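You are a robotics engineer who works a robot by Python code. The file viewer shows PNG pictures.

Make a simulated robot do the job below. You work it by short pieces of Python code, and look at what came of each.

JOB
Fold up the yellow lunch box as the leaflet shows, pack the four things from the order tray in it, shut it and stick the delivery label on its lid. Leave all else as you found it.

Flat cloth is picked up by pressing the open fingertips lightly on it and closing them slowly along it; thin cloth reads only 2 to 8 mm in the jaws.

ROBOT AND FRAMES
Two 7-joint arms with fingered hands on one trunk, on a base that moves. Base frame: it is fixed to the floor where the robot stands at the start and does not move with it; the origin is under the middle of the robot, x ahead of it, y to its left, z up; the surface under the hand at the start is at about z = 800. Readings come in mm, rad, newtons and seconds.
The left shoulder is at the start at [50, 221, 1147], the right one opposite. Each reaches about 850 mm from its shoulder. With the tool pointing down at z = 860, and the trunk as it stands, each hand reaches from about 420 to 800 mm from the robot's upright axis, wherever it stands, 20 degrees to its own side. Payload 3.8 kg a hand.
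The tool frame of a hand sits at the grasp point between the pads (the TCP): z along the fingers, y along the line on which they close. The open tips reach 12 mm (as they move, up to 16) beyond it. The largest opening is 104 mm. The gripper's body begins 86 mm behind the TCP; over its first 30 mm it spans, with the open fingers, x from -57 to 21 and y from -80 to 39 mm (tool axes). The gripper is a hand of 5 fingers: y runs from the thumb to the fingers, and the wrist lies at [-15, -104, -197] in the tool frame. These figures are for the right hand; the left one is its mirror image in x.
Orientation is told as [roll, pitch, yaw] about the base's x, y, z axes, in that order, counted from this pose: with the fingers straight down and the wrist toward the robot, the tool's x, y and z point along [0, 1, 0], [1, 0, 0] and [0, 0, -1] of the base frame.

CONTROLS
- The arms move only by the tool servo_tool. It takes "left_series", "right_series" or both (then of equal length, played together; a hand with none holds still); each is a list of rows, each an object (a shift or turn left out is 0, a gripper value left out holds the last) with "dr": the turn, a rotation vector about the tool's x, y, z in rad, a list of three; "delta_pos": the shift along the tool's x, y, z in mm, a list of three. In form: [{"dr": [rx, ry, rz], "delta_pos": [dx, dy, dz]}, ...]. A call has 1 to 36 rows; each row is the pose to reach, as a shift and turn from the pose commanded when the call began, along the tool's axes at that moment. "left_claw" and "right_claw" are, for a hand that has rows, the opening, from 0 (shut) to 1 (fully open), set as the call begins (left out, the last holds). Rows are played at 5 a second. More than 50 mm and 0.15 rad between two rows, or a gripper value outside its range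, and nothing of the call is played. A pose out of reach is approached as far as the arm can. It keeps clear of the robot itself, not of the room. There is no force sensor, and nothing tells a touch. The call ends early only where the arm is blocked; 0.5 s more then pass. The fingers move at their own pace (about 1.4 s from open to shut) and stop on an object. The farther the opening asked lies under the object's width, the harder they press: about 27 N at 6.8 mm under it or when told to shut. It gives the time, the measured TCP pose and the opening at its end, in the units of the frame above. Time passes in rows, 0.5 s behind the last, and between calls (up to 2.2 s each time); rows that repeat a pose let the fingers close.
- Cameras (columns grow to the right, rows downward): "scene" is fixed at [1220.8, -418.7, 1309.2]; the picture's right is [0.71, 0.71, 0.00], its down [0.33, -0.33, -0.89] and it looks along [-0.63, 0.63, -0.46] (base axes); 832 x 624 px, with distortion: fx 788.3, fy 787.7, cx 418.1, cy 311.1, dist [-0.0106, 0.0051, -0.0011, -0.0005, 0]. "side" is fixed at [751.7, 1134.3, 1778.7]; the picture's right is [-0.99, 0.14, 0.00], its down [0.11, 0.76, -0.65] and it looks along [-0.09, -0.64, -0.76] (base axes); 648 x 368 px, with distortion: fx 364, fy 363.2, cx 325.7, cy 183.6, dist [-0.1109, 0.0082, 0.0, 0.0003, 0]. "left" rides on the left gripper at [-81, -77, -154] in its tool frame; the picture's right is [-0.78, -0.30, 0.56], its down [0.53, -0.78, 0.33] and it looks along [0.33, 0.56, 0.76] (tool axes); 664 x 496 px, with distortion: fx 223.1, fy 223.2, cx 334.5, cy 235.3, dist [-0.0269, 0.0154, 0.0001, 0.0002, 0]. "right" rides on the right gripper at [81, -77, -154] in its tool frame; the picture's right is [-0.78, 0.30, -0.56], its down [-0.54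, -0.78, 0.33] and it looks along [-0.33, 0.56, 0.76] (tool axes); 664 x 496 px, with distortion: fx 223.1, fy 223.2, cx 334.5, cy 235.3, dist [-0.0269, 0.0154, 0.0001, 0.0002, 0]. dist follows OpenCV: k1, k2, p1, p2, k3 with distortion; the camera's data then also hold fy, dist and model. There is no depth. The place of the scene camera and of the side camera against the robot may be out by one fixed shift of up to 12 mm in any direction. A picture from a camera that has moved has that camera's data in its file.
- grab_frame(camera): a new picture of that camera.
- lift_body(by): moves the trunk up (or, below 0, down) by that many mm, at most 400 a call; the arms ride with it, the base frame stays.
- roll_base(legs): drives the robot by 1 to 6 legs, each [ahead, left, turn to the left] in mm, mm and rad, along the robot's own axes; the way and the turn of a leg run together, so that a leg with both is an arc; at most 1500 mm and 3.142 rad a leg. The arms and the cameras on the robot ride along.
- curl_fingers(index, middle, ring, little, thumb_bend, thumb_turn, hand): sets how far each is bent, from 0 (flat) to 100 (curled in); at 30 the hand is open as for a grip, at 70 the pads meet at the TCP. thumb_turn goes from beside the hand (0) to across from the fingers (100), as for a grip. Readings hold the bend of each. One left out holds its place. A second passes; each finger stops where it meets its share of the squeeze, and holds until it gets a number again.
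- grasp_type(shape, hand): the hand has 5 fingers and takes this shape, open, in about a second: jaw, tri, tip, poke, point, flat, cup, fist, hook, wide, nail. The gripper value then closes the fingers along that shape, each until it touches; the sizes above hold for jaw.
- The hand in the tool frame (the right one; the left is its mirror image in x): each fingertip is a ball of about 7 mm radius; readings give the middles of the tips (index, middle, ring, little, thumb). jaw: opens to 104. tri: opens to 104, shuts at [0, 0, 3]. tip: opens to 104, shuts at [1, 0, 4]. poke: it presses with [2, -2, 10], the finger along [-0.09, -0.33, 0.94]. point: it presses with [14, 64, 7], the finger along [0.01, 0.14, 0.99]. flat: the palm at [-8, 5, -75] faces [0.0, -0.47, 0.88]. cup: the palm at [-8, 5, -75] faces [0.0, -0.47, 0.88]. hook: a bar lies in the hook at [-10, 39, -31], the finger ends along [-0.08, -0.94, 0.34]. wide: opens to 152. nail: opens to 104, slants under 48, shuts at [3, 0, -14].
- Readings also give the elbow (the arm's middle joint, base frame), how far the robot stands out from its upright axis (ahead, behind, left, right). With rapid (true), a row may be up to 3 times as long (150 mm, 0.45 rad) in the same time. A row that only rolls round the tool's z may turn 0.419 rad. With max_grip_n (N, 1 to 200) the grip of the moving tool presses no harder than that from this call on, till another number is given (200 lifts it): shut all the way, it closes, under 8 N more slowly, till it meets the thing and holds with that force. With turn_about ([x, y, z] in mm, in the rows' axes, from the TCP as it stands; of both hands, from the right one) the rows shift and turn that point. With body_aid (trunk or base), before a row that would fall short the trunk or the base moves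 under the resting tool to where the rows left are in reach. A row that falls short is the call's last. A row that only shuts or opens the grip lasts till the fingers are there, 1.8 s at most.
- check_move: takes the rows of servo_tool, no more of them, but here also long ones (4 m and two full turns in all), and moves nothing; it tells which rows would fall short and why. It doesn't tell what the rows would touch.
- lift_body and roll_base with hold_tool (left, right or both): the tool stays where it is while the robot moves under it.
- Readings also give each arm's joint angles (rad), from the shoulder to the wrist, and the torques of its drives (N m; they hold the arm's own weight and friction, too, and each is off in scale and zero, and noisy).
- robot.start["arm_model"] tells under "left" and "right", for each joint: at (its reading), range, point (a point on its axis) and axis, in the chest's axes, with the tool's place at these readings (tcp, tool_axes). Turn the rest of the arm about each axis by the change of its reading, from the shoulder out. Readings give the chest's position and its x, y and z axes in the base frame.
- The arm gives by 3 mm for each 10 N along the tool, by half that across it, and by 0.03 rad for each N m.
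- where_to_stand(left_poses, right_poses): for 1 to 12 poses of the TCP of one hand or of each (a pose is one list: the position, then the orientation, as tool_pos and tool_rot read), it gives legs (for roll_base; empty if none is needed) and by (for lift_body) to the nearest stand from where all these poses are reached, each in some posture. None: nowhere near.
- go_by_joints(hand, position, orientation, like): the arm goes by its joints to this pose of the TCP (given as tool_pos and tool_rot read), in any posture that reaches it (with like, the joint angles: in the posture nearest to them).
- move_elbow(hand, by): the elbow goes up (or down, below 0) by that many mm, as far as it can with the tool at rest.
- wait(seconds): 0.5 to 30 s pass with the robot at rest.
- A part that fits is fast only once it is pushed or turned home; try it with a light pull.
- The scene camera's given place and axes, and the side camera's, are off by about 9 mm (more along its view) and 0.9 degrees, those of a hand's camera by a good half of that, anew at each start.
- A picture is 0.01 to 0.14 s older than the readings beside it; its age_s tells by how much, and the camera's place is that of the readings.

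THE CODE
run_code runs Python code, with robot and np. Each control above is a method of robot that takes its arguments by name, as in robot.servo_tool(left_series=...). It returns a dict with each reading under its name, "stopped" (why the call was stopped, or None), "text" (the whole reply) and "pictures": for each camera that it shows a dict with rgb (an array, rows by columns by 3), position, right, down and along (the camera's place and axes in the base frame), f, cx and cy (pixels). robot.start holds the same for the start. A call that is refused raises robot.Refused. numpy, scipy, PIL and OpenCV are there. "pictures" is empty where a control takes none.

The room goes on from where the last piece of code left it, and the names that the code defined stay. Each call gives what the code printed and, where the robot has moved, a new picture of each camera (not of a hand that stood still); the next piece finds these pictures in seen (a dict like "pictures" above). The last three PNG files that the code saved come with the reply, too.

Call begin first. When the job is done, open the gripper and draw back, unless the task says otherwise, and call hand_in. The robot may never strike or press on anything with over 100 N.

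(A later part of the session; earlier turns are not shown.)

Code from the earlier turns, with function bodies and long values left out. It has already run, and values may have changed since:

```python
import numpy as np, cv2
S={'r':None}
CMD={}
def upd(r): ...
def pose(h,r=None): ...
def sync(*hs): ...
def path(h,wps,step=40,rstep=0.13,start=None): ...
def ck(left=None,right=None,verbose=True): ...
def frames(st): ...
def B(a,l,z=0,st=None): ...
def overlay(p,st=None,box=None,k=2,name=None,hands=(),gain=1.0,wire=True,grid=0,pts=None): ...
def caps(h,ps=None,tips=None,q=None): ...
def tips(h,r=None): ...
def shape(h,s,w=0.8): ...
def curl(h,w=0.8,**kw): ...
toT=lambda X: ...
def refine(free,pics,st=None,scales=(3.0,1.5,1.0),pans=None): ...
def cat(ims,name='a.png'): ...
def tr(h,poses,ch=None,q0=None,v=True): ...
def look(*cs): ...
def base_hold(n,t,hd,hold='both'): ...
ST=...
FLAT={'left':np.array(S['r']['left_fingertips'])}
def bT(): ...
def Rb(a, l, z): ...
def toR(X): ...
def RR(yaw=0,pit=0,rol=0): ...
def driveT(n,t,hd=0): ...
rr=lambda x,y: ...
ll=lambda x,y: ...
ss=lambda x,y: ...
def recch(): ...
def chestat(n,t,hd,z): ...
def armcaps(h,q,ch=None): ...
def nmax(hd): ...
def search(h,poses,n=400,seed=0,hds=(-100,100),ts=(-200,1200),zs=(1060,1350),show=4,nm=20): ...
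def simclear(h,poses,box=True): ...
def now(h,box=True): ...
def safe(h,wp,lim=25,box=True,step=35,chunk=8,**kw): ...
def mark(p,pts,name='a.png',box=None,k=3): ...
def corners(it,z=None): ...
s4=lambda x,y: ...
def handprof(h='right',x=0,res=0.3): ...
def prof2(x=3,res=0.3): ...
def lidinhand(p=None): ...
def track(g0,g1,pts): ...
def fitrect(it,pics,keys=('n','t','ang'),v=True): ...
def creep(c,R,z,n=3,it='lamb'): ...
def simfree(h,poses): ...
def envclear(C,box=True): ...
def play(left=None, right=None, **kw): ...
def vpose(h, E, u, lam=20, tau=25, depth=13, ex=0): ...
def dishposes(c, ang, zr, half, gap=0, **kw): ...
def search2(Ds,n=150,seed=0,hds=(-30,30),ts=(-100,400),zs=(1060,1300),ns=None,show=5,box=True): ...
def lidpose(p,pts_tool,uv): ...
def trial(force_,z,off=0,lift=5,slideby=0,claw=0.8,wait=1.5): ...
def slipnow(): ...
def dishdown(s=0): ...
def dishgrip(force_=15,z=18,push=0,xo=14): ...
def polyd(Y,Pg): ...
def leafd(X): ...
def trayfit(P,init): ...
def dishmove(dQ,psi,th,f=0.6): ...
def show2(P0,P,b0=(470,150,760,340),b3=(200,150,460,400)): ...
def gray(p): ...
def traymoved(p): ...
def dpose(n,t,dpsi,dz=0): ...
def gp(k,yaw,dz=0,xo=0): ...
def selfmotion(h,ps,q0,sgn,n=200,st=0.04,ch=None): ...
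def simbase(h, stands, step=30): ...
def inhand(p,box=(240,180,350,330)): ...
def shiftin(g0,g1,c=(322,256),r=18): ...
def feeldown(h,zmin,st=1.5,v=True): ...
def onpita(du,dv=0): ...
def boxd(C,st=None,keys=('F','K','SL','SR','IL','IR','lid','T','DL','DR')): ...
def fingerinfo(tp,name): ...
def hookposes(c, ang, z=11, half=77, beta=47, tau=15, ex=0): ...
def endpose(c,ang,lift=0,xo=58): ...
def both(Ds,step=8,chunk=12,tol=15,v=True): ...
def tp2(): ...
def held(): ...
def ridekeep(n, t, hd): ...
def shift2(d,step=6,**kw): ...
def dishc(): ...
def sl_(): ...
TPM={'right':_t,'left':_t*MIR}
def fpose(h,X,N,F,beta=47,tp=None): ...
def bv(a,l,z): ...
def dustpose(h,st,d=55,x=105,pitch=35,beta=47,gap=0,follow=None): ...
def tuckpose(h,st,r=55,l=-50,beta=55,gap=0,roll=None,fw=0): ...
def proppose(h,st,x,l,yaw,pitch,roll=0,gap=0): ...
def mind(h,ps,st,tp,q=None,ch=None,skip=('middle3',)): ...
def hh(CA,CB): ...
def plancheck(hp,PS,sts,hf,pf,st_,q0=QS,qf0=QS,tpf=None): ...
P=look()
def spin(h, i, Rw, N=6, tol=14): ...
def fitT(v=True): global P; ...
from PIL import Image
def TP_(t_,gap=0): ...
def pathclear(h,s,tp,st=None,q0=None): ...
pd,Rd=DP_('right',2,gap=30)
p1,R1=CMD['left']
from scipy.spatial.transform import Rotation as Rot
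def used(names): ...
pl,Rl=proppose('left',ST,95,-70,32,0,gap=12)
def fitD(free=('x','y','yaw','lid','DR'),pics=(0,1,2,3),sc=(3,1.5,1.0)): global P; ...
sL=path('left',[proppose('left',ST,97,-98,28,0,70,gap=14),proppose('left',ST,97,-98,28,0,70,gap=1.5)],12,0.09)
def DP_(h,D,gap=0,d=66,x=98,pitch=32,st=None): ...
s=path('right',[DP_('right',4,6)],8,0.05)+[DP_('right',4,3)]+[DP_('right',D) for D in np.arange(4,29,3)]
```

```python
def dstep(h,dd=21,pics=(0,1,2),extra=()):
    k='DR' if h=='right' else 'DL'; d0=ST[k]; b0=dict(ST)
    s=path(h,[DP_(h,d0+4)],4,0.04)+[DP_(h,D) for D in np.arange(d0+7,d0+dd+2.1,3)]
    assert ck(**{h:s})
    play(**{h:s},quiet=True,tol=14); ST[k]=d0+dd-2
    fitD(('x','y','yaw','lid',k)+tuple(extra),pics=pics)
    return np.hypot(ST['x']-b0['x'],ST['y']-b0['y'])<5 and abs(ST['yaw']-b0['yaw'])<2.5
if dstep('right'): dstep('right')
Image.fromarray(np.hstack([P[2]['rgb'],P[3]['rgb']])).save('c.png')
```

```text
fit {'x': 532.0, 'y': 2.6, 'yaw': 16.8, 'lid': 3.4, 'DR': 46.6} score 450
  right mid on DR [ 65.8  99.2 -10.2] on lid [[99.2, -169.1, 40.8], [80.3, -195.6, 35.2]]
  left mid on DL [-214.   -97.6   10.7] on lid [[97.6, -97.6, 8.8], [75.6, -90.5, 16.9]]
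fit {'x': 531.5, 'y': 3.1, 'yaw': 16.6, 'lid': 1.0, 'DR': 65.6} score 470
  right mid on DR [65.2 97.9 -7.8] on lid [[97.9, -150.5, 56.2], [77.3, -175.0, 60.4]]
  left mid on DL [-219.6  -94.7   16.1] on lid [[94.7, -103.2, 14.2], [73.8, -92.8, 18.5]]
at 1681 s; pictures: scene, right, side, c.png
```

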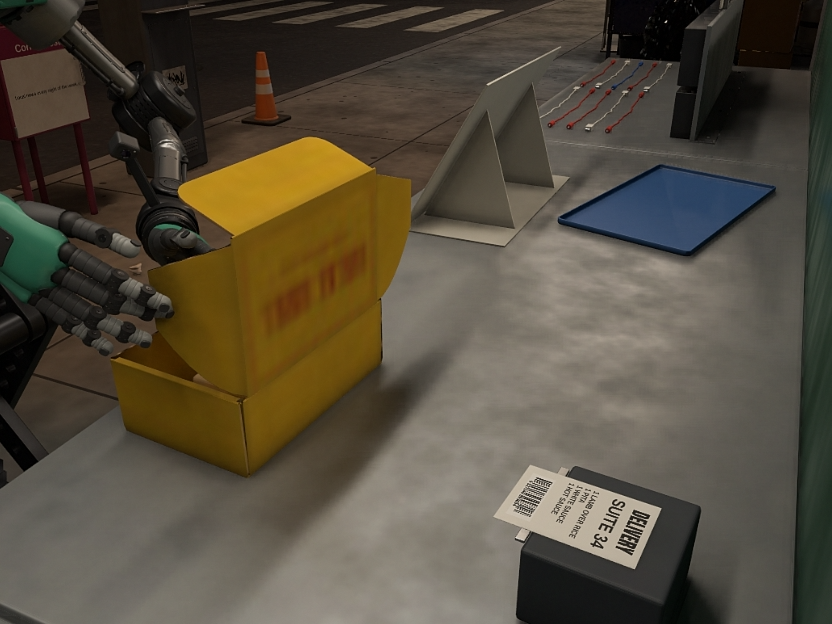

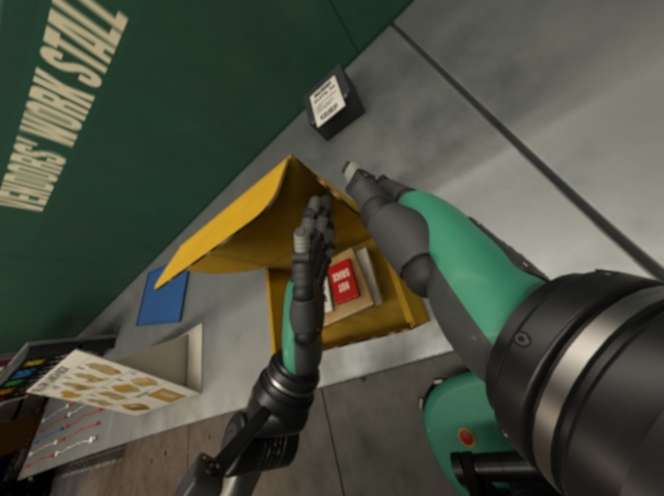

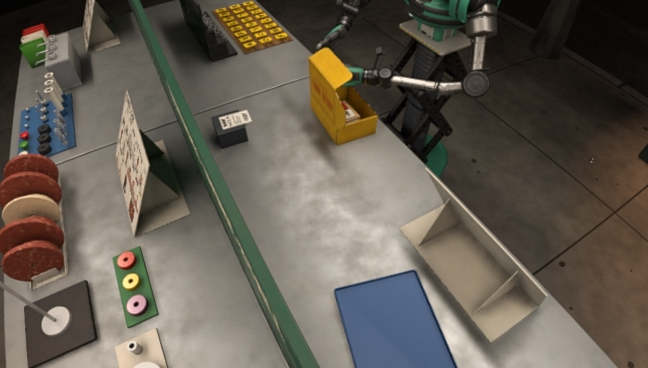

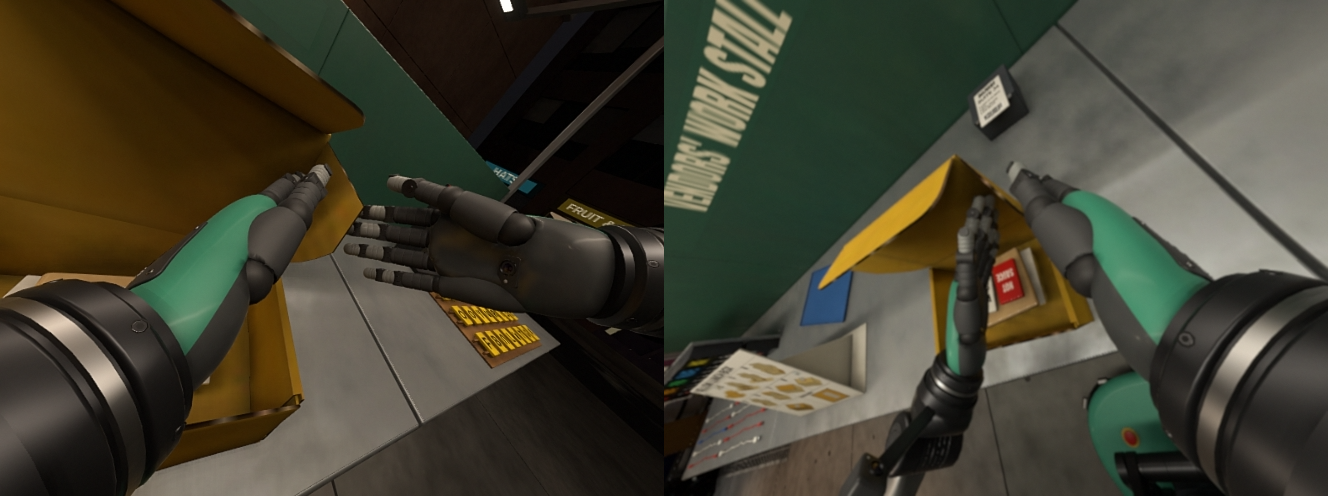

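```python
p_,R_=CMD['left']
sL=path('left',[(p_+bv(-3,22,0),R_)],8,0.09); assert ck(left=sL); play(left=sL,quiet=True)
if dstep('right',14): dstep('right',min(16,93-ST['DR']))
Image.fromarray(np.hstack([P[2]['rgb'],P[3]['rgb']])).save('c.png')
```

```text
fit {'x': 530.0, 'y': 3.1, 'yaw': 16.6, 'lid': 1.6, 'DR': 80.0} score 481
  right mid on DR [63.6 98.  -7.4] on lid [[98.0, -134.8, 61.3], [80.3, -162.7, 64.1]]
  left mid on DL [-199.2  -96.1   16.5] on lid [[96.1, -82.8, 14.8], [75.3, -72.4, 19.4]]
fit {'x': 530.0, 'y': 3.1, 'yaw': 16.6, 'lid': 3.4, 'DR': 93.4} score 478
  right mid on DR [63.3 98.6 -8.5] on lid [[98.6, -121.2, 63.7], [82.5, -148.0, 69.5]]
  left mid on DL [-199.2  -96.6   13.8] on lid [[96.6, -82.8, 12.1], [75.9, -72.5, 17.3]]
at 1687 s; pictures: scene, right, left, side, c.png
```

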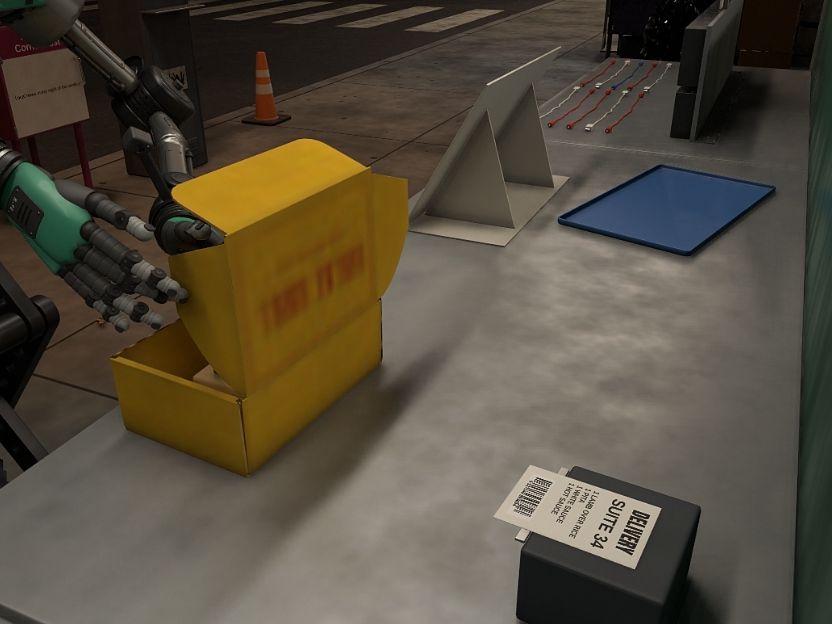

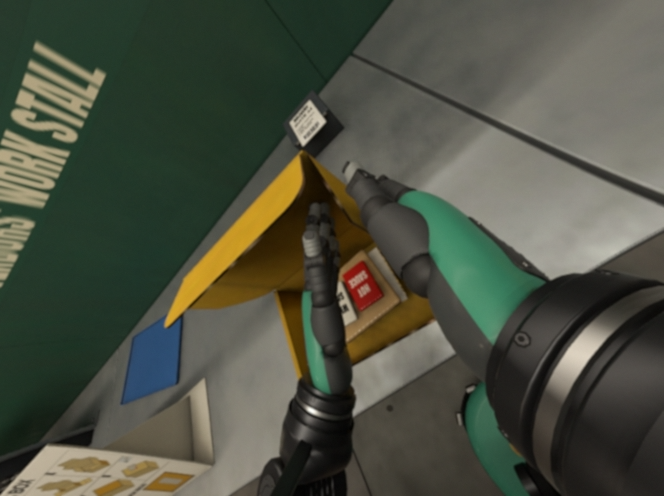

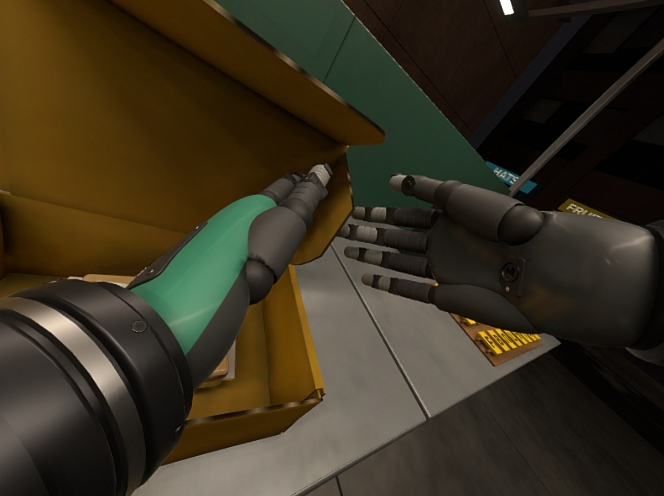

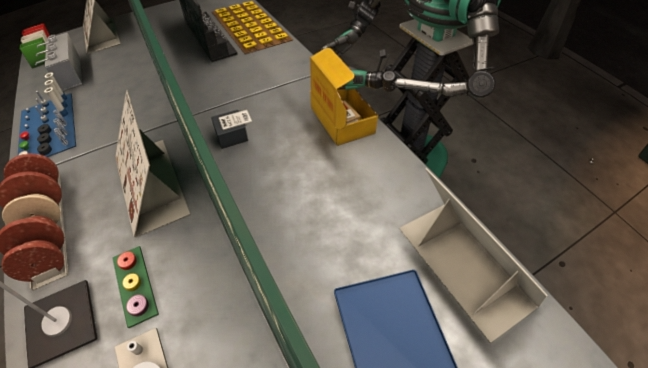

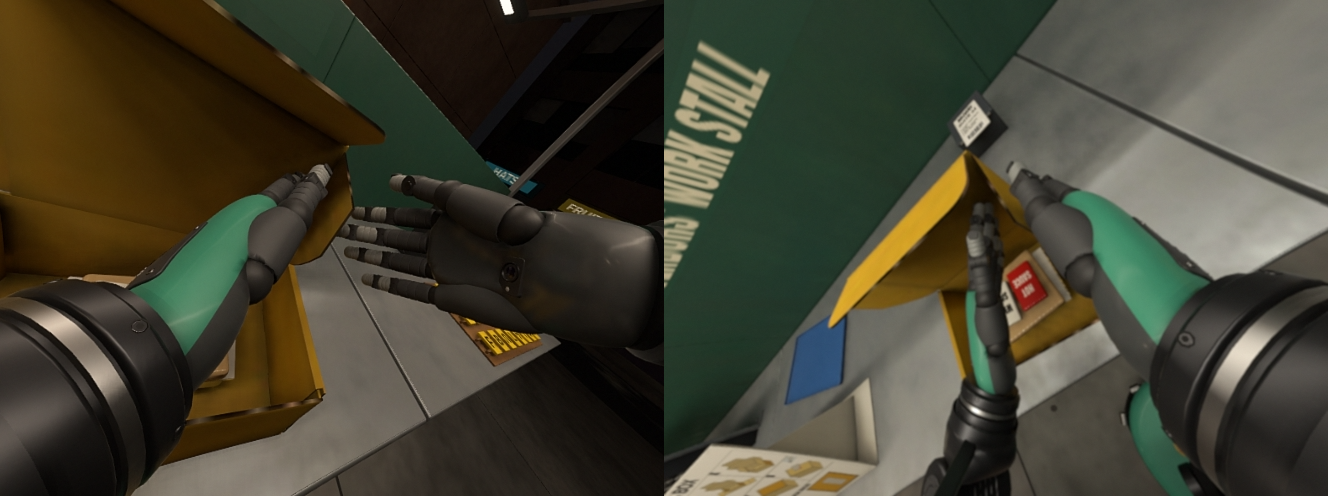

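```python
s=path('right',[DP_('right',88)],4,0.04)+[DP_('right',D) for D in np.arange(84,52,-4)]+[DP_('right',54,g) for g in (8,18,30)]
assert ck(right=s); play(right=s,quiet=True,tol=14)
p_,R_=CMD['left']
sL=path('left',[(p_+bv(-40,20,0),R_),(p_+bv(-70,80,0),R_)],20,0.09); assert ck(left=sL); play(left=sL,quiet=True)
ST['DR']=62; ST['lid']=1.5
fitD(('x','y','yaw','lid','T','DR','DL'))
print(ST, toT(B(0,0,0)))
for (n_,t_) in ((4.5,-270.5),(0,-200),(0,-150),(0,-100),(0,-50),(-30,-100),(30,-100)):
  for hd in (0,):
    ch=chestat(n_,t_,hd,1260)
    print(n_,t_,hd)
    ps_=[DP_('left',D) for D in range(0,100,12)]
    W,M_,Q=tr('left',ps_,ch,[0.6,0.7,-0.5,1.5,1.7,-1.2,0.7])
    print('   ',envclear(armcaps('left',Q[0],ch)+caps('left',ps_[0],TPM['left']),False))
    W,M_,Q=tr('right',[proppose('right',ST,97,98,28,0,70,gap=1.5)],ch,[0.4,0.7,-1.0,1.8,2.3,0.1,-0.4])
```

```text
fit {'x': 531.0, 'y': 3.1, 'yaw': 16.3, 'lid': 0.9, 'T': 67.0, 'DR': 60.8, 'DL': 0.1} score 722
  right mid on DR [ 63.   96.6 -41.1] on lid [[96.6, -183.1, 34.9], [78.7, -209.7, 30.4]]
  left mid on DL [-116.6  -93.8   88.4] on lid [[93.8, -0.3, 88.2], [72.9, 10.1, 92.5]]
{'x': 531.0, 'y': 3.1, 'yaw': 16.3, 'F': 88.8, 'pitch': 0, 'z': 801.2, 'roll': 0, 'K': 88.35, 'lid': 0.9, 'T': 67.0, 'SL': 90, 'SR': 90, 'DR': 60.8, 'DL': 0.1, 'FR': 90, 'KR': 90, 'FL': 90, 'KL': 90, 'IL': 180, 'IR': 180} [ 496.2 -189.1  800. ]
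4.5 -270.5 0
left err 0.0 margin 0.27 elbow z 1067 [1.0, 0.7, -0.5, 0.7, 1.8, -1.6, 0.1] [-0.0, 0.9, -0.1, 2.2, 0.8, -0.8, 1.8]
    {'leaf': (98, 'wristj'), 'table': (198, 'palm'), 'wall': (428, 'index3'), 'printer': (361, 'index3')}
right err 0.0 margin 0.54 elbow z 1023 [0.7, 0.2, -1.3, 1.5, 2.3, 0.5, -0.4] [0.7, 0.2, -1.3, 1.5, 2.3, 0.5, -0.4]
0 -200 0
left err 0.0 margin 0.27 elbow z 1025 [0.9, 0.6, -0.5, 1.0, 1.8, -1.5, 0.3] [0.1, 0.7, -0.3, 2.2, 0.5, -1.0, 1.9]
    {'leaf': (98, 'wristj'), 'table': (198, 'palm'), 'wall': (428, 'index3'), 'printer': (361, 'index3')}
right err 0.0 margin 0.54 elbow z 1034 [0.7, 0.4, -1.3, 1.7, 2.3, 0.5, -0.4] [0.7, 0.4, -1.3, 1.7, 2.3, 0.5, -0.4]
0 -150 0
left err 0.0 margin 0.29 elbow z 1002 [0.9, 0.6, -0.5, 1.1, 1.8, -1.4, 0.4] [0.2, 0.5, -0.4, 2.2, 0.4, -1.1, 1.9]
    {'leaf': (98, 'wristj'), 'table': (198, 'palm'), 'wall': (428, 'index3'), 'printer': (361, 'index3')}
right err 0.0 margin 0.57 elbow z 1042 [0.6, 0.6, -1.2, 1.8, 2.3, 0.4, -0.3] [0.6, 0.6, -1.2, 1.8, 2.3, 0.4, -0.3]
0 -100 0
left err 0.0 margin 0.34 elbow z 988 [0.9, 0.5, -0.6, 1.1, 1.7, -1.4, 0.5] [0.2, 0.4, -0.5, 2.2, 0.2, -1.1, 1.9]
    {'leaf': (98, 'wristj'), 'table': (198, 'palm'), 'wall': (428, 'index3'), 'printer': (361, 'index3')}
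right err 0.0 margin 0.62 elbow z 1048 [0.5, 0.7, -1.1, 1.8, 2.2, 0.3, -0.2] [0.5, 0.7, -1.1, 1.8, 2.2, 0.3, -0.2]
0 -50 0
left err 0.0 margin 0.40 elbow z 982 [0.9, 0.5, -0.6, 1.2, 1.7, -1.3, 0.5] [0.3, 0.2, -0.6, 2.1, 0.1, -1.2, 2.0]
    {'leaf': (98, 'wristj'), 'table': (198, 'palm'), 'wall': (428, 'index3'), 'printer': (361, 'index3')}
right err 0.0 margin 0.65 elbow z 1051 [0.4, 0.8, -1.0, 1.9, 2.1, 0.2, -0.2] [0.4, 0.8, -1.0, 1.9, 2.1, 0.2, -0.2]
-30 -100 0
left err 0.0 margin 0.44 elbow z 996 [1.0, 0.4, -0.6, 0.9, 1.7, -1.4, 0.4] [0.3, 0.4, -0.6, 2.1, 0.3, -1.1, 1.9]
    {'leaf': (98, 'wristj'), 'table': (198, 'palm'), 'wall': (428, 'index3'), 'printer': (361, 'index3')}
right err 0.0 margin 0.64 elbow z 1051 [0.6, 0.6, -1.1, 1.7, 2.2, 0.3, -0.2] [0.6, 0.6, -1.1, 1.7, 2.2, 0.3, -0.2]
30 -100 0
left err 0.0 margin 0.24 elbow z 982 [0.8, 0.6, -0.5, 1.3, 1.7, -1.3, 0.5] [0.1, 0.4, -0.5, 2.3, 0.2, -1.1, 1.9]
    {'leaf': (98, 'wristj'), 'table': (198, 'palm'), 'wall': (428, 'index3'), 'printer': (361, 'index3')}
right err 0.0 margin 0.59 elbow z 1044 [0.4, 0.7, -1.1, 1.9, 2.2, 0.4, -0.3] [0.4, 0.7, -1.1, 1.9, 2.2, 0.4, -0.3]
at 1692 s; pictures: scene, right, left, side
```

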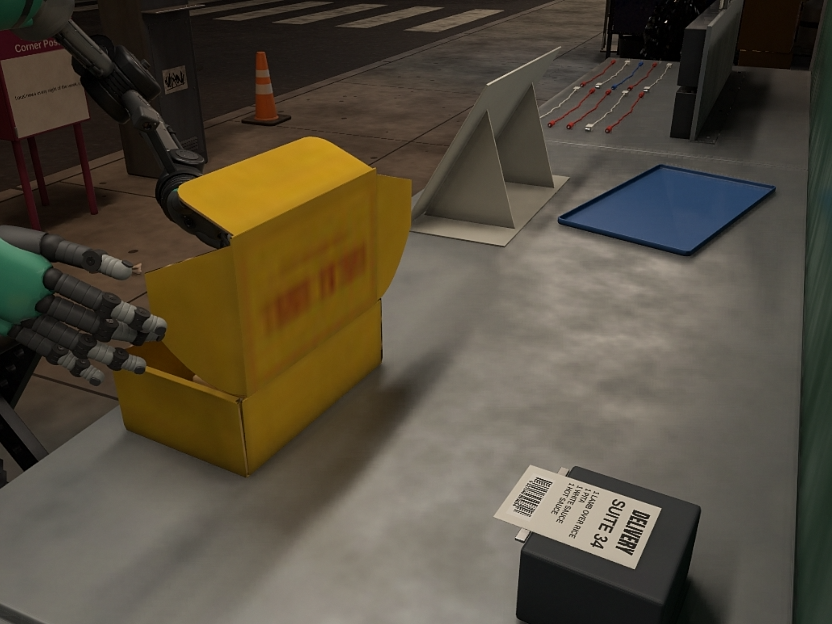

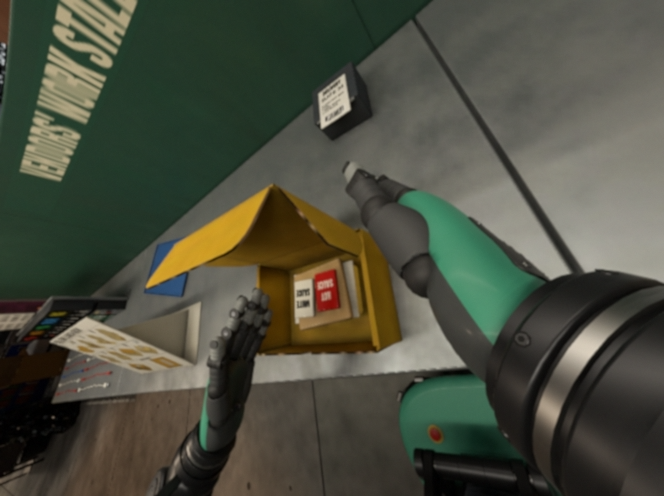

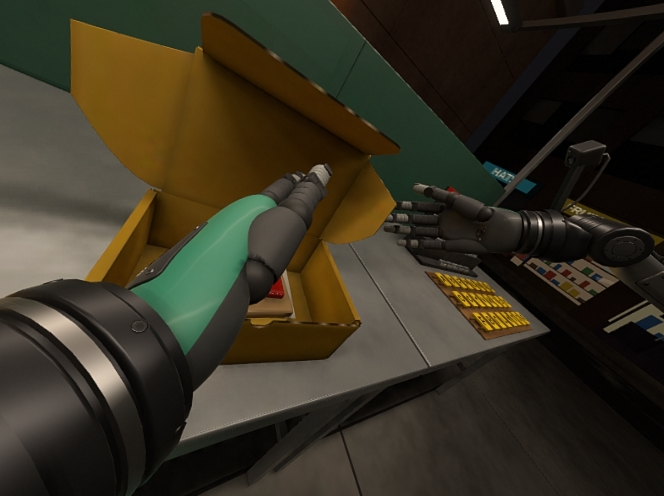

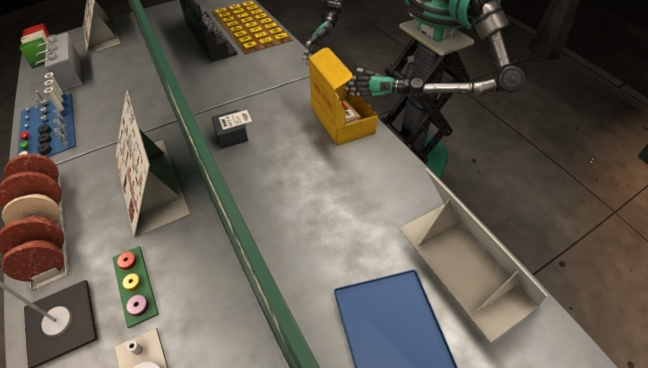

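```python
base_hold(0,-140,16.3,'both')
now('left');now('right')
fitD(('x','y','yaw','lid','DR','DL'))
curl('left',index=5,middle=20,ring=5,little=0)
print(((tips('left')-pose('left')[0])@pose('left')[1]).round(1))
pa,Ra=CMD['left']; pd,Rd=DP_('left',0,gap=30)
sL=path('left',[(pa+bv(-30,170,30),Ra),(pd+bv(-80,110,15),Rd),(pd+bv(0,90,10),Rd),(pd,Rd)],30,0.1)
print(pathclear('left',sL,TPM['left']),ck(left=sL),len(sL))
pb,Rb_=CMD['right']; pq,Rq=proppose('right',ST,97,98,28,0,70,gap=14)
pm,Rm=proppose('right',ST,97,-20,28,0,70,gap=90)
sR=path('right',[(pb+bv(-80,-20,0),Rb_),(pm+bv(0,-100,0),Rm),(pm,Rm),(pq+bv(-40,-20,0),Rq),(pq,Rq)],30,0.1)
print(pathclear('right',sR,FLAT['right']),ck(right=sR),len(sR))
```

```text
base [  -4.7 -139.9] 16.32929716122846 
left T [ 397.6 -212.5  968.5] elbow [  88.4  245.1 1019.3] {'leaf': (341, 'elbow'), 'table': (142, 'wristj'), 'wall': (563, 'middle3'), 'printer': (388, 'middle3'), 'box': (56, 'palm')}
right T [ 473.4 -353.8 1025.2] elbow [  44.6 -628.9 1143.5] {'leaf': (723, 'middle3'), 'table': (198, 'palm'), 'wall': (506, 'index3'), 'printer': (333, 'index3'), 'box': (35, 'middle3')}
fit {'x': 531.5, 'y': 3.1, 'yaw': 15.8, 'lid': 0.7, 'DR': 61.2, 'DL': 0.9} score 706
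  right mid on DR [ 61.7  96.6 -42.4] on lid [[96.6, -183.4, 33.6], [78.7, -209.9, 29.0]]
  left mid on DL [-115.3  -94.9   88.8] on lid [[94.9, -0.2, 86.9], [73.9, 10.1, 91.3]]
left [4.0, 20.0, 1.0, 0.0, 34.0, 6.0] [[-10.9, 91.0, -19.0], [10.9, 76.2, -0.9], [32.5, 95.3, -20.2], [54.9, 75.6, -35.8], [-41.0, 57.1, -46.9]]
[[-10.9  91.  -19. ]
 [ 10.9  76.2  -0.9]
 [ 32.5  95.3 -20.2]
 [ 54.9  75.6 -35.8]
 [-41.   57.1 -46.9]]
left ik [0.01, 0.0, 0.0] box (32.2, 'DL', 'middle3', 20) {'leaf': (25, 'wristj'), 'table': (147, 'wristj'), 'wall': (387, 'index3'), 'printer': (338, 'index3')}
32.2 True 21
right ik [0.07, 0.0, 4.0] box (15.2, 'lid', 'middle3', 19) {'leaf': (438, 'index3'), 'table': (129, 'wristj'), 'wall': (489, 'middle3'), 'printer': (348, 'middle3')}
15.2 True 20
at 1698 s; pictures: scene, left, side
```

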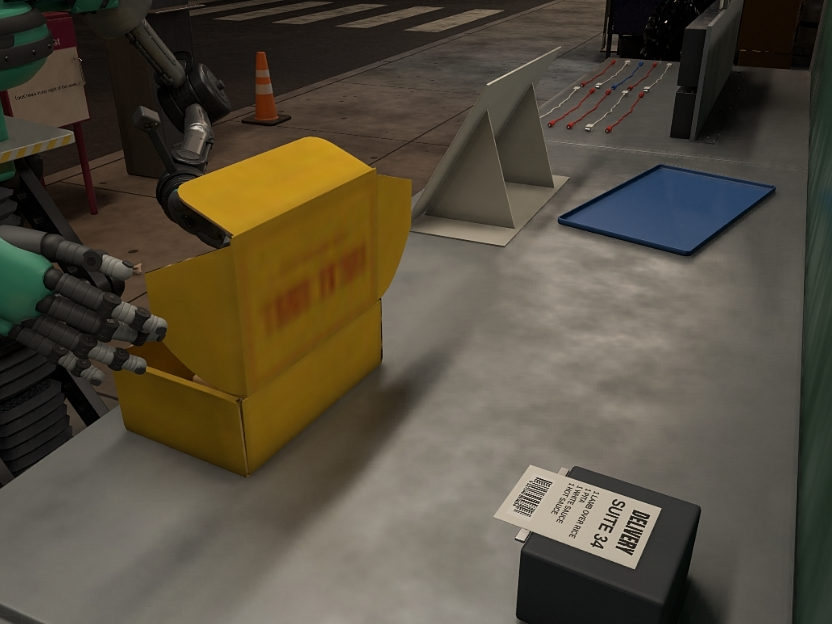

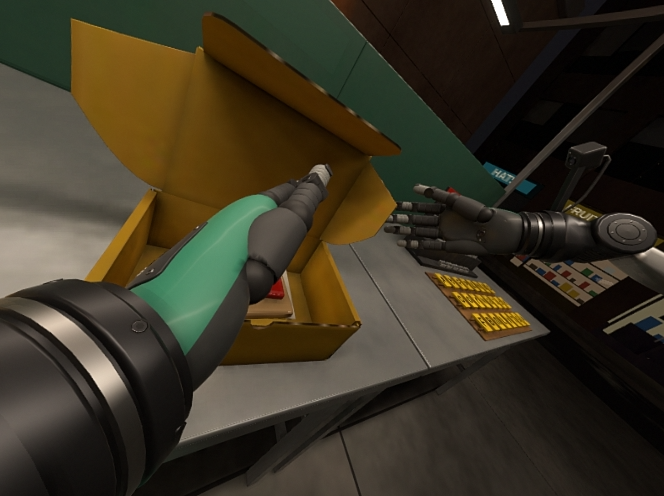

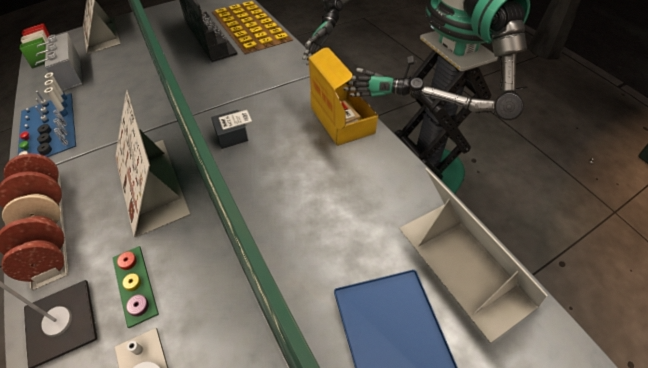

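```python
def attip(h,X,R,tp=None): return (X-R@(TPM[h] if tp is None else tp)[1],R)
Rs=lambda h,f,pitch=32: dustpose(h,ST,66,98,pitch,47,0,f)[1]
pd,Rd=DP_('left',0,gap=26)
sL=path('left',[(pa+bv(-30,130,20),Ra),attip('left',B(30,235,200),Rs('left',80)),attip('left',B(110,232,195),Rs('left',55)),attip('left',B(130,205,190),Rs('left',38)),(pd,Rd)],25,0.09)
print(pathclear('left',sL,TPM['left']),ck(left=sL),len(sL))
```

```text
left ik [0.01, 0.0, 0.0] box (28.2, 'DL', 'middle3', 26) {'leaf': (98, 'wristj'), 'table': (146, 'wristj'), 'wall': (391, 'index3'), 'printer': (340, 'index3')}
CHECK: left hand would fall short: row 14, 15, 16, 17, 18 (row 14: joint 3, 5 at its end (1 is at the shoulder); short by 16.0 mm and 0.087 rad; another posture of the arm reaches the last pose; with body_aid the robot looks for a place from which the rows are in reach)
left fingertips at the last pose, as now bent (base frame): [[625.0, 220.0, 1004.0], [600.0, 212.0, 985.0], [613.0, 238.0, 966.0], [590.0, 262.0, 960.0], [610.0, 235.0, 1053.0]]
28.2 False 27
at 1698 s; pictures: scene, side
```

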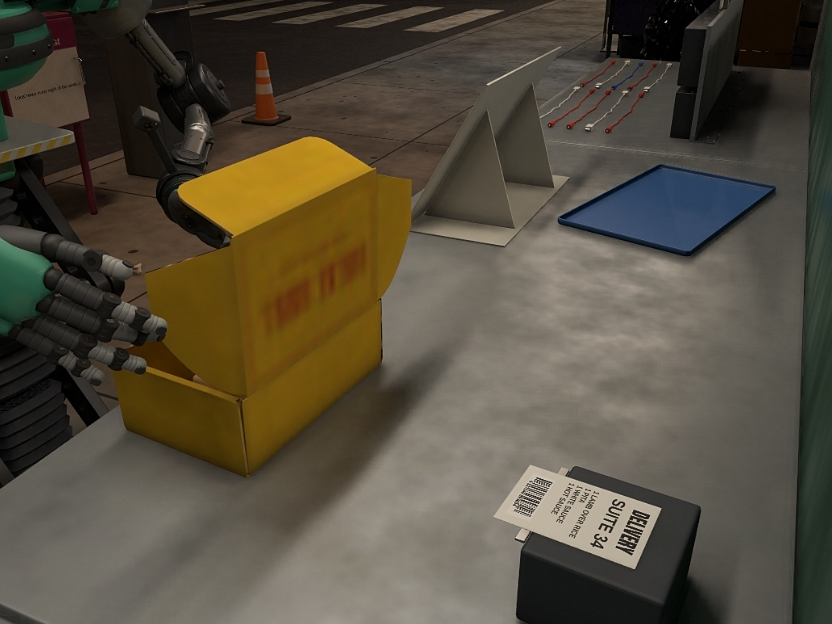

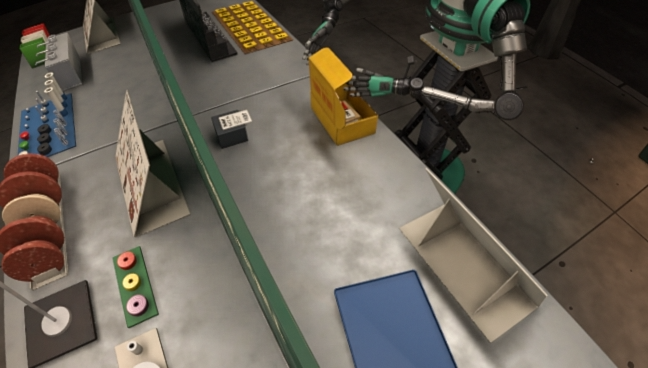

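```python
print(S['r']['left_joint angles'])
good=None
for f1,a1,l1 in ((55,-30,200),(62,-20,215),(50,-30,180),(45,-30,190)):
    sL=path('left',[(pa+bv(-20,60,20),Ra),attip('left',B(a1,l1,205),Rs('left',f1)),attip('left',B(60,235,200),Rs('left',55)),attip('left',B(110,232,195),Rs('left',52)),attip('left',B(130,205,190),Rs('left',38)),(pd,Rd)],25,0.09)
    m=pathclear('left',sL,TPM['left']); ok=ck(left=sL); print(f1,m,ok,len(sL))
    if ok and m>22 and good is None: good=sL
```

```text
[0.11, 0.691, -0.833, 2.04, 2.405, 0.187, -0.658]
left ik [3.28, 0.01, 8.0] box (28.2, 'DL', 'middle3', 22) {'leaf': (98, 'wristj'), 'table': (149, 'wristj'), 'wall': (391, 'index3'), 'printer': (340, 'index3')}
CHECK: left hand would fall short: row 9, 10, 11, 12, 13, 14 (row 9: joint 5 at its end (1 is at the shoulder); short by 17.0 mm and 0.07 rad; another posture of the arm reaches the last pose; with body_aid the robot looks for a place from which the rows are in reach)
left fingertips at the last pose, as now bent (base frame): [[625.0, 220.0, 1004.0], [600.0, 212.0, 985.0], [613.0, 238.0, 966.0], [590.0, 262.0, 960.0], [610.0, 235.0, 1053.0]]
55 28.2 False 23
left ik [27.11, 0.11, 10.0] box (28.2, 'DL', 'middle3', 22) {'leaf': (98, 'wristj'), 'table': (149, 'wristj'), 'wall': (391, 'index3'), 'printer': (340, 'index3')}
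CHECK: left hand would fall short: row 10, 11, 12, 13, 14, 15 (row 10: joint 3, 5 at its end (1 is at the shoulder); short by 23.0 mm and 0.087 rad; another posture of the arm reaches the last pose; with body_aid the robot looks for a place from which the rows are in reach)
left fingertips at the last pose, as now bent (base frame): [[625.0, 220.0, 1004.0], [600.0, 212.0, 985.0], [613.0, 238.0, 966.0], [590.0, 262.0, 960.0], [610.0, 235.0, 1053.0]]
62 28.2 False 23
left ik [1.34, 0.01, 8.0] box (28.2, 'DL', 'middle3', 23) {'leaf': (98, 'wristj'), 'table': (149, 'wristj'), 'wall': (391, 'index3'), 'printer': (340, 'index3')}
CHECK: left hand would fall short: row 10, 11, 12, 13 (row 10: joint 3, 5 at its end (1 is at the shoulder); short by 20.0 mm and 0.087 rad; another posture of the arm reaches the last pose; with body_aid the robot looks for a place from which the rows are in reach)
left fingertips at the last pose, as now bent (base frame): [[625.0, 220.0, 1004.0], [600.0, 212.0, 985.0], [613.0, 238.0, 966.0], [590.0, 262.0, 960.0], [610.0, 235.0, 1053.0]]
50 28.2 False 24
left ik [0.04, 0.0, 6.0] box (28.2, 'DL', 'middle3', 22) {'leaf': (98, 'wristj'), 'table': (149, 'wristj'), 'wall': (391, 'index3'), 'printer': (340, 'index3')}
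45 28.2 True 23
at 1698 s; pictures: scene, side
```

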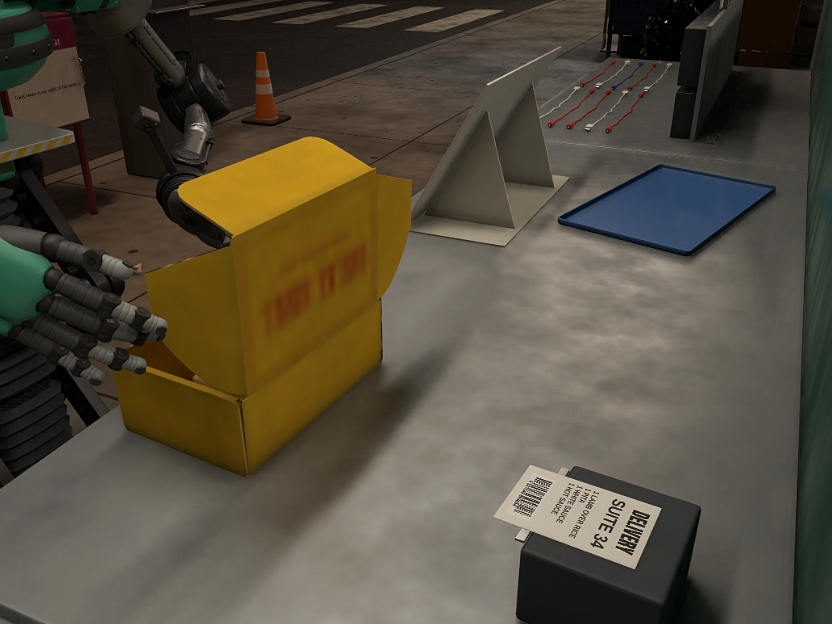

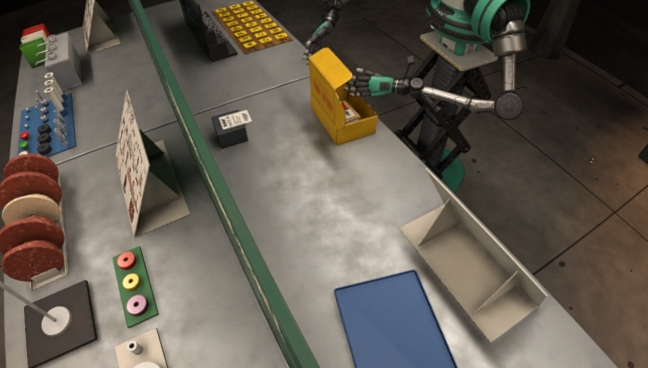

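```python
def chunks(h,s,n=6,lim=40):
    for i in range(0,len(s),n):
        assert ck(**{h:s[i:]})
        play(**{h:s[i:i+n]},quiet=True)
        c=envclear(armcaps(h,S['r'][h+'_joint angles'])+caps(h))
        print(i,np.round(S['r'][h+'_joint angles'],1).tolist(),{k:v for k,v in c.items() if v[0]<150})
        assert min(v[0] for k,v in c.items() if k!='box')>lim
chunks('left',good)
```

```text
0 [0.3, 1.3, -0.9, 2.3, 2.6, 0.1, -0.2] {'box': (65, 'index3')}
6 [2.0, 1.5, -2.3, 2.0, 2.4, -0.4, 0.6] {'box': (65, 'index3')}
12 [1.5, 1.1, -1.8, 1.5, 2.6, -0.6, 0.4] {'leaf': (113, 'wristj'), 'box': (32, 'middle3')}
18 [1.3, 0.8, -1.4, 1.0, 2.5, -1.1, 0.2] {'leaf': (100, 'wristj'), 'box': (28, 'middle3')}
at 1705 s; pictures: scene, left, side
```

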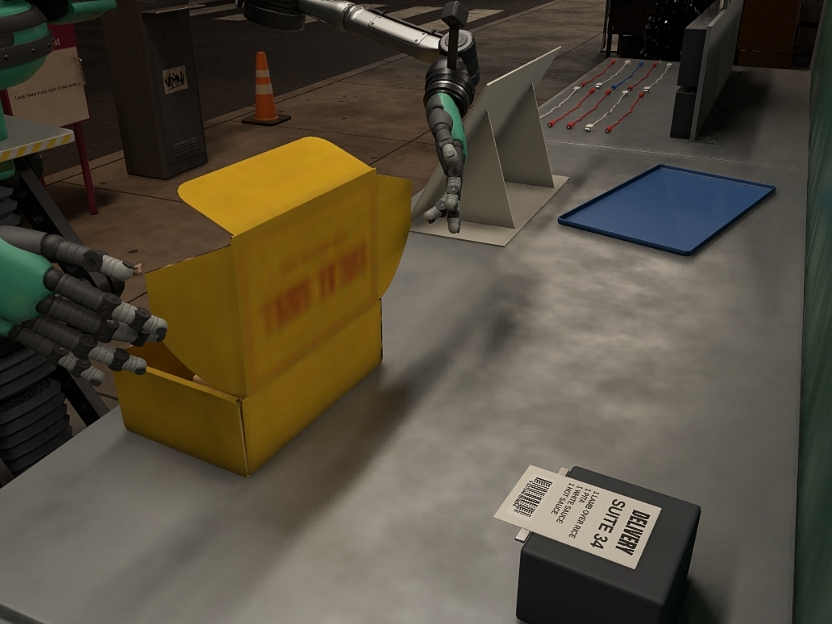

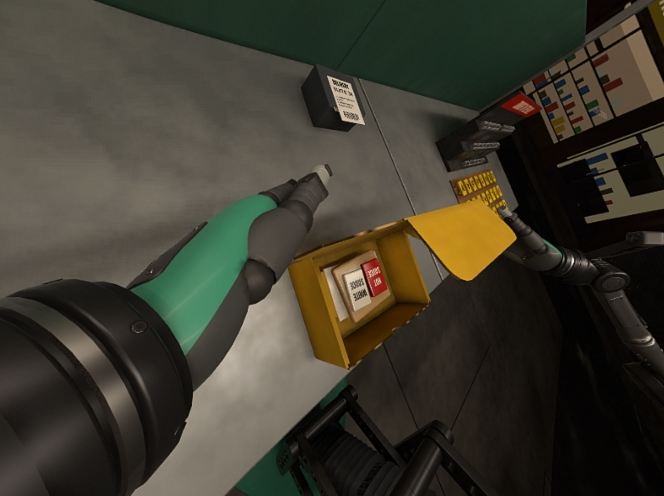

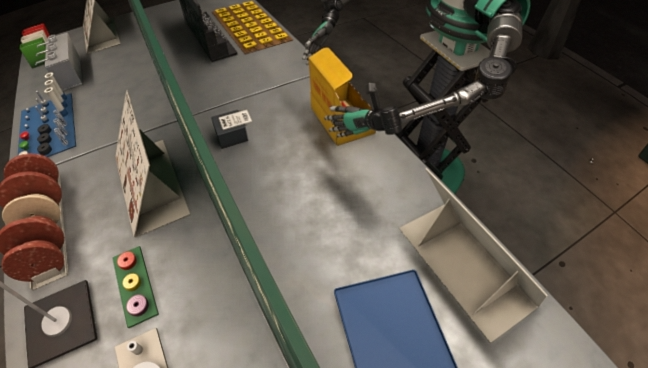

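```python
def elbow(h,by):
    c=CMD[h]; r=upd(robot.move_elbow(hand=h,by=by)); print(np.round(r[h+'_joint angles'],2).tolist(),toT(np.array(r[h+'_elbow'])), (pose(h)[0]-c[0]).round(1), r['text'][:150] if not r['text'].startswith('t:') else '')
print(toT(np.array(S['r']['left_elbow'])))
elbow('left',-90); now('left'); sync('left')
full=path('left',[DP_('left',1,6)],8,0.05)+[DP_('left',D) for D in np.arange(1,96,4)]
print(ck(left=full))
shape('right','flat')
pb,Rb_=CMD['right']; pq,Rq=proppose('right',ST,97,98,28,0,70,gap=14)
pm,Rm=proppose('right',ST,97,-20,28,0,70,gap=90)
sR=path('right',[(pb+bv(-80,-20,0),Rb_),(pm+bv(0,-100,0),Rm),(pm,Rm),(pq+bv(-40,-20,0),Rq),(pq,Rq)],30,0.1)
print(pathclear('right',sR,FLAT['right']),ck(right=sR),len(sR))
```

```text
[ 265.1  253.1 1195.8]
[0.86, 0.58, -0.43, 1.0, 1.7, -1.46, 0.35] [ 254.6  215.  1104.8] [-0.2 -0.1 -2.4] 
left T [ 573.8    1.9 1023.5] elbow [ 254.6  215.  1104.8] {'leaf': (99, 'wristj'), 'table': (195, 'palm'), 'wall': (399, 'index3'), 'printer': (340, 'index3'), 'box': (28, 'middle3')}
True
right ik [0.06, 0.0, 3.0] box (15.2, 'lid', 'middle3', 19) {'leaf': (438, 'index3'), 'table': (129, 'wristj'), 'wall': (489, 'middle3'), 'printer': (348, 'middle3')}
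15.2 True 20
at 1708 s; pictures: scene, right, side
```

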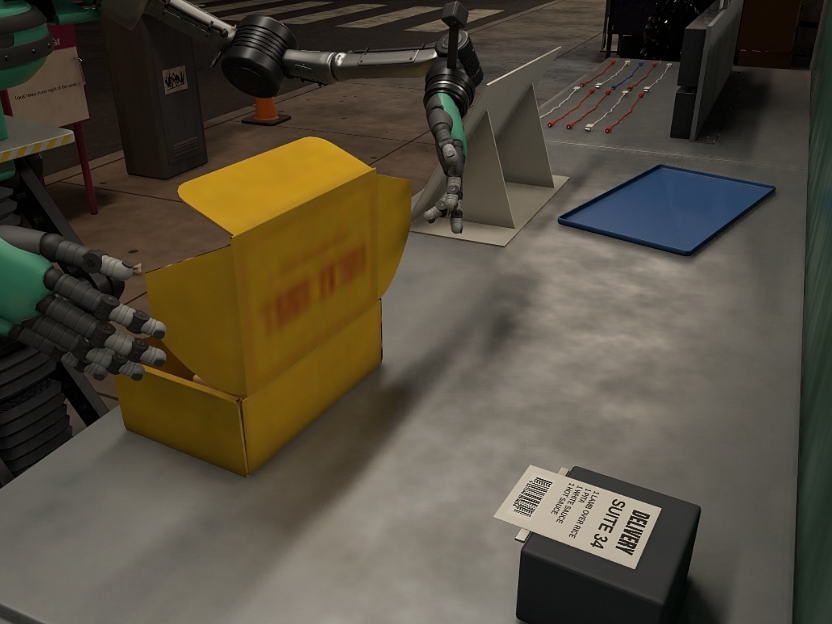

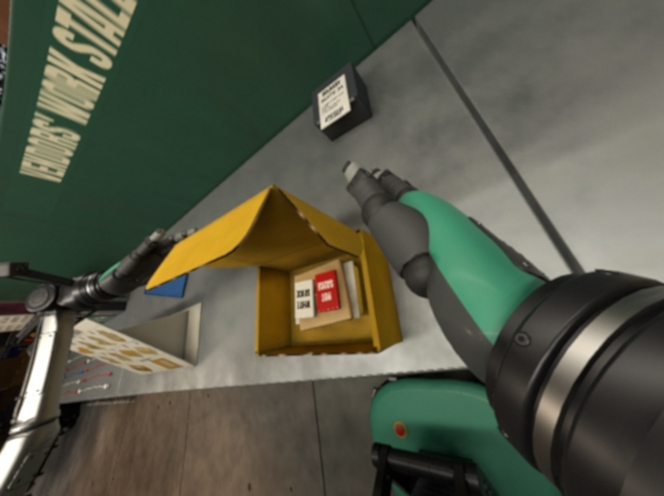

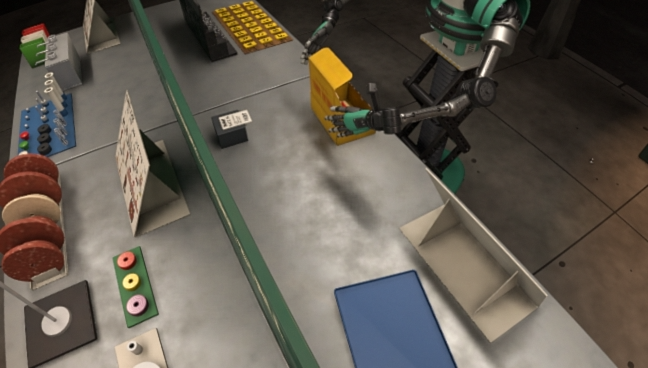

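```python
chunks('right',sR,7)
fitD(('x','y','yaw','lid','DL'),pics=(0,1,3))
sR=path('right',[proppose('right',ST,97,98,28,0,70,gap=1.5)],6,0.09)
assert ck(right=sR); play(right=sR,quiet=True)
d0=ST['DL']
s=path('left',[DP_('left',d0,6)],8,0.05)+[DP_('left',d0,3)]+[DP_('left',D) for D in np.arange(d0,d0+25,3)]
assert ck(left=s)
play(left=s,quiet=True,tol=14); ST['DL']=d0+20
fitD(('x','y','yaw','lid','DL'),pics=(0,1,3))
Image.fromarray(np.hstack([P[2]['rgb'],P[3]['rgb']])).save('c.png')
```

```text
0 [-0.2, 1.3, -0.3, 2.2, 2.2, -0.0, 0.2] {'box': (18, 'middle3')}
7 [0.1, 0.8, -0.9, 2.1, 2.0, 0.2, -0.2] {'table': (145, 'palm'), 'box': (57, 'little1')}
14 [0.5, 0.5, -1.2, 1.7, 2.4, 0.3, -0.5] {'table': (129, 'wristj'), 'box': (18, 'middle3')}
fit {'x': 530.5, 'y': 4.6, 'yaw': 16.3, 'lid': 1.3, 'DL': -0.7} score 447
  right mid on DR [-81.6  96.  195.7] on lid [[96.0, 94.3, 22.8], [74.2, 85.8, 27.6]]
  left mid on DL [ 62.7 -96.3 -37.5] on lid [[96.3, 178.7, -38.3], [79.1, 199.9, -54.9]]
fit {'x': 530.5, 'y': 4.6, 'yaw': 16.3, 'lid': 3.7, 'DL': 17.7} score 447
  right mid on DR [-96.5  97.  191.4] on lid [[97.0, 97.7, 7.6], [75.8, 87.5, 13.0]]
  left mid on DL [  66.  -102.    -8.1] on lid [[102.0, 181.9, 12.3], [83.7, 203.7, 3.7]]
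at 1718 s; pictures: scene, right, left, side, c.png
```

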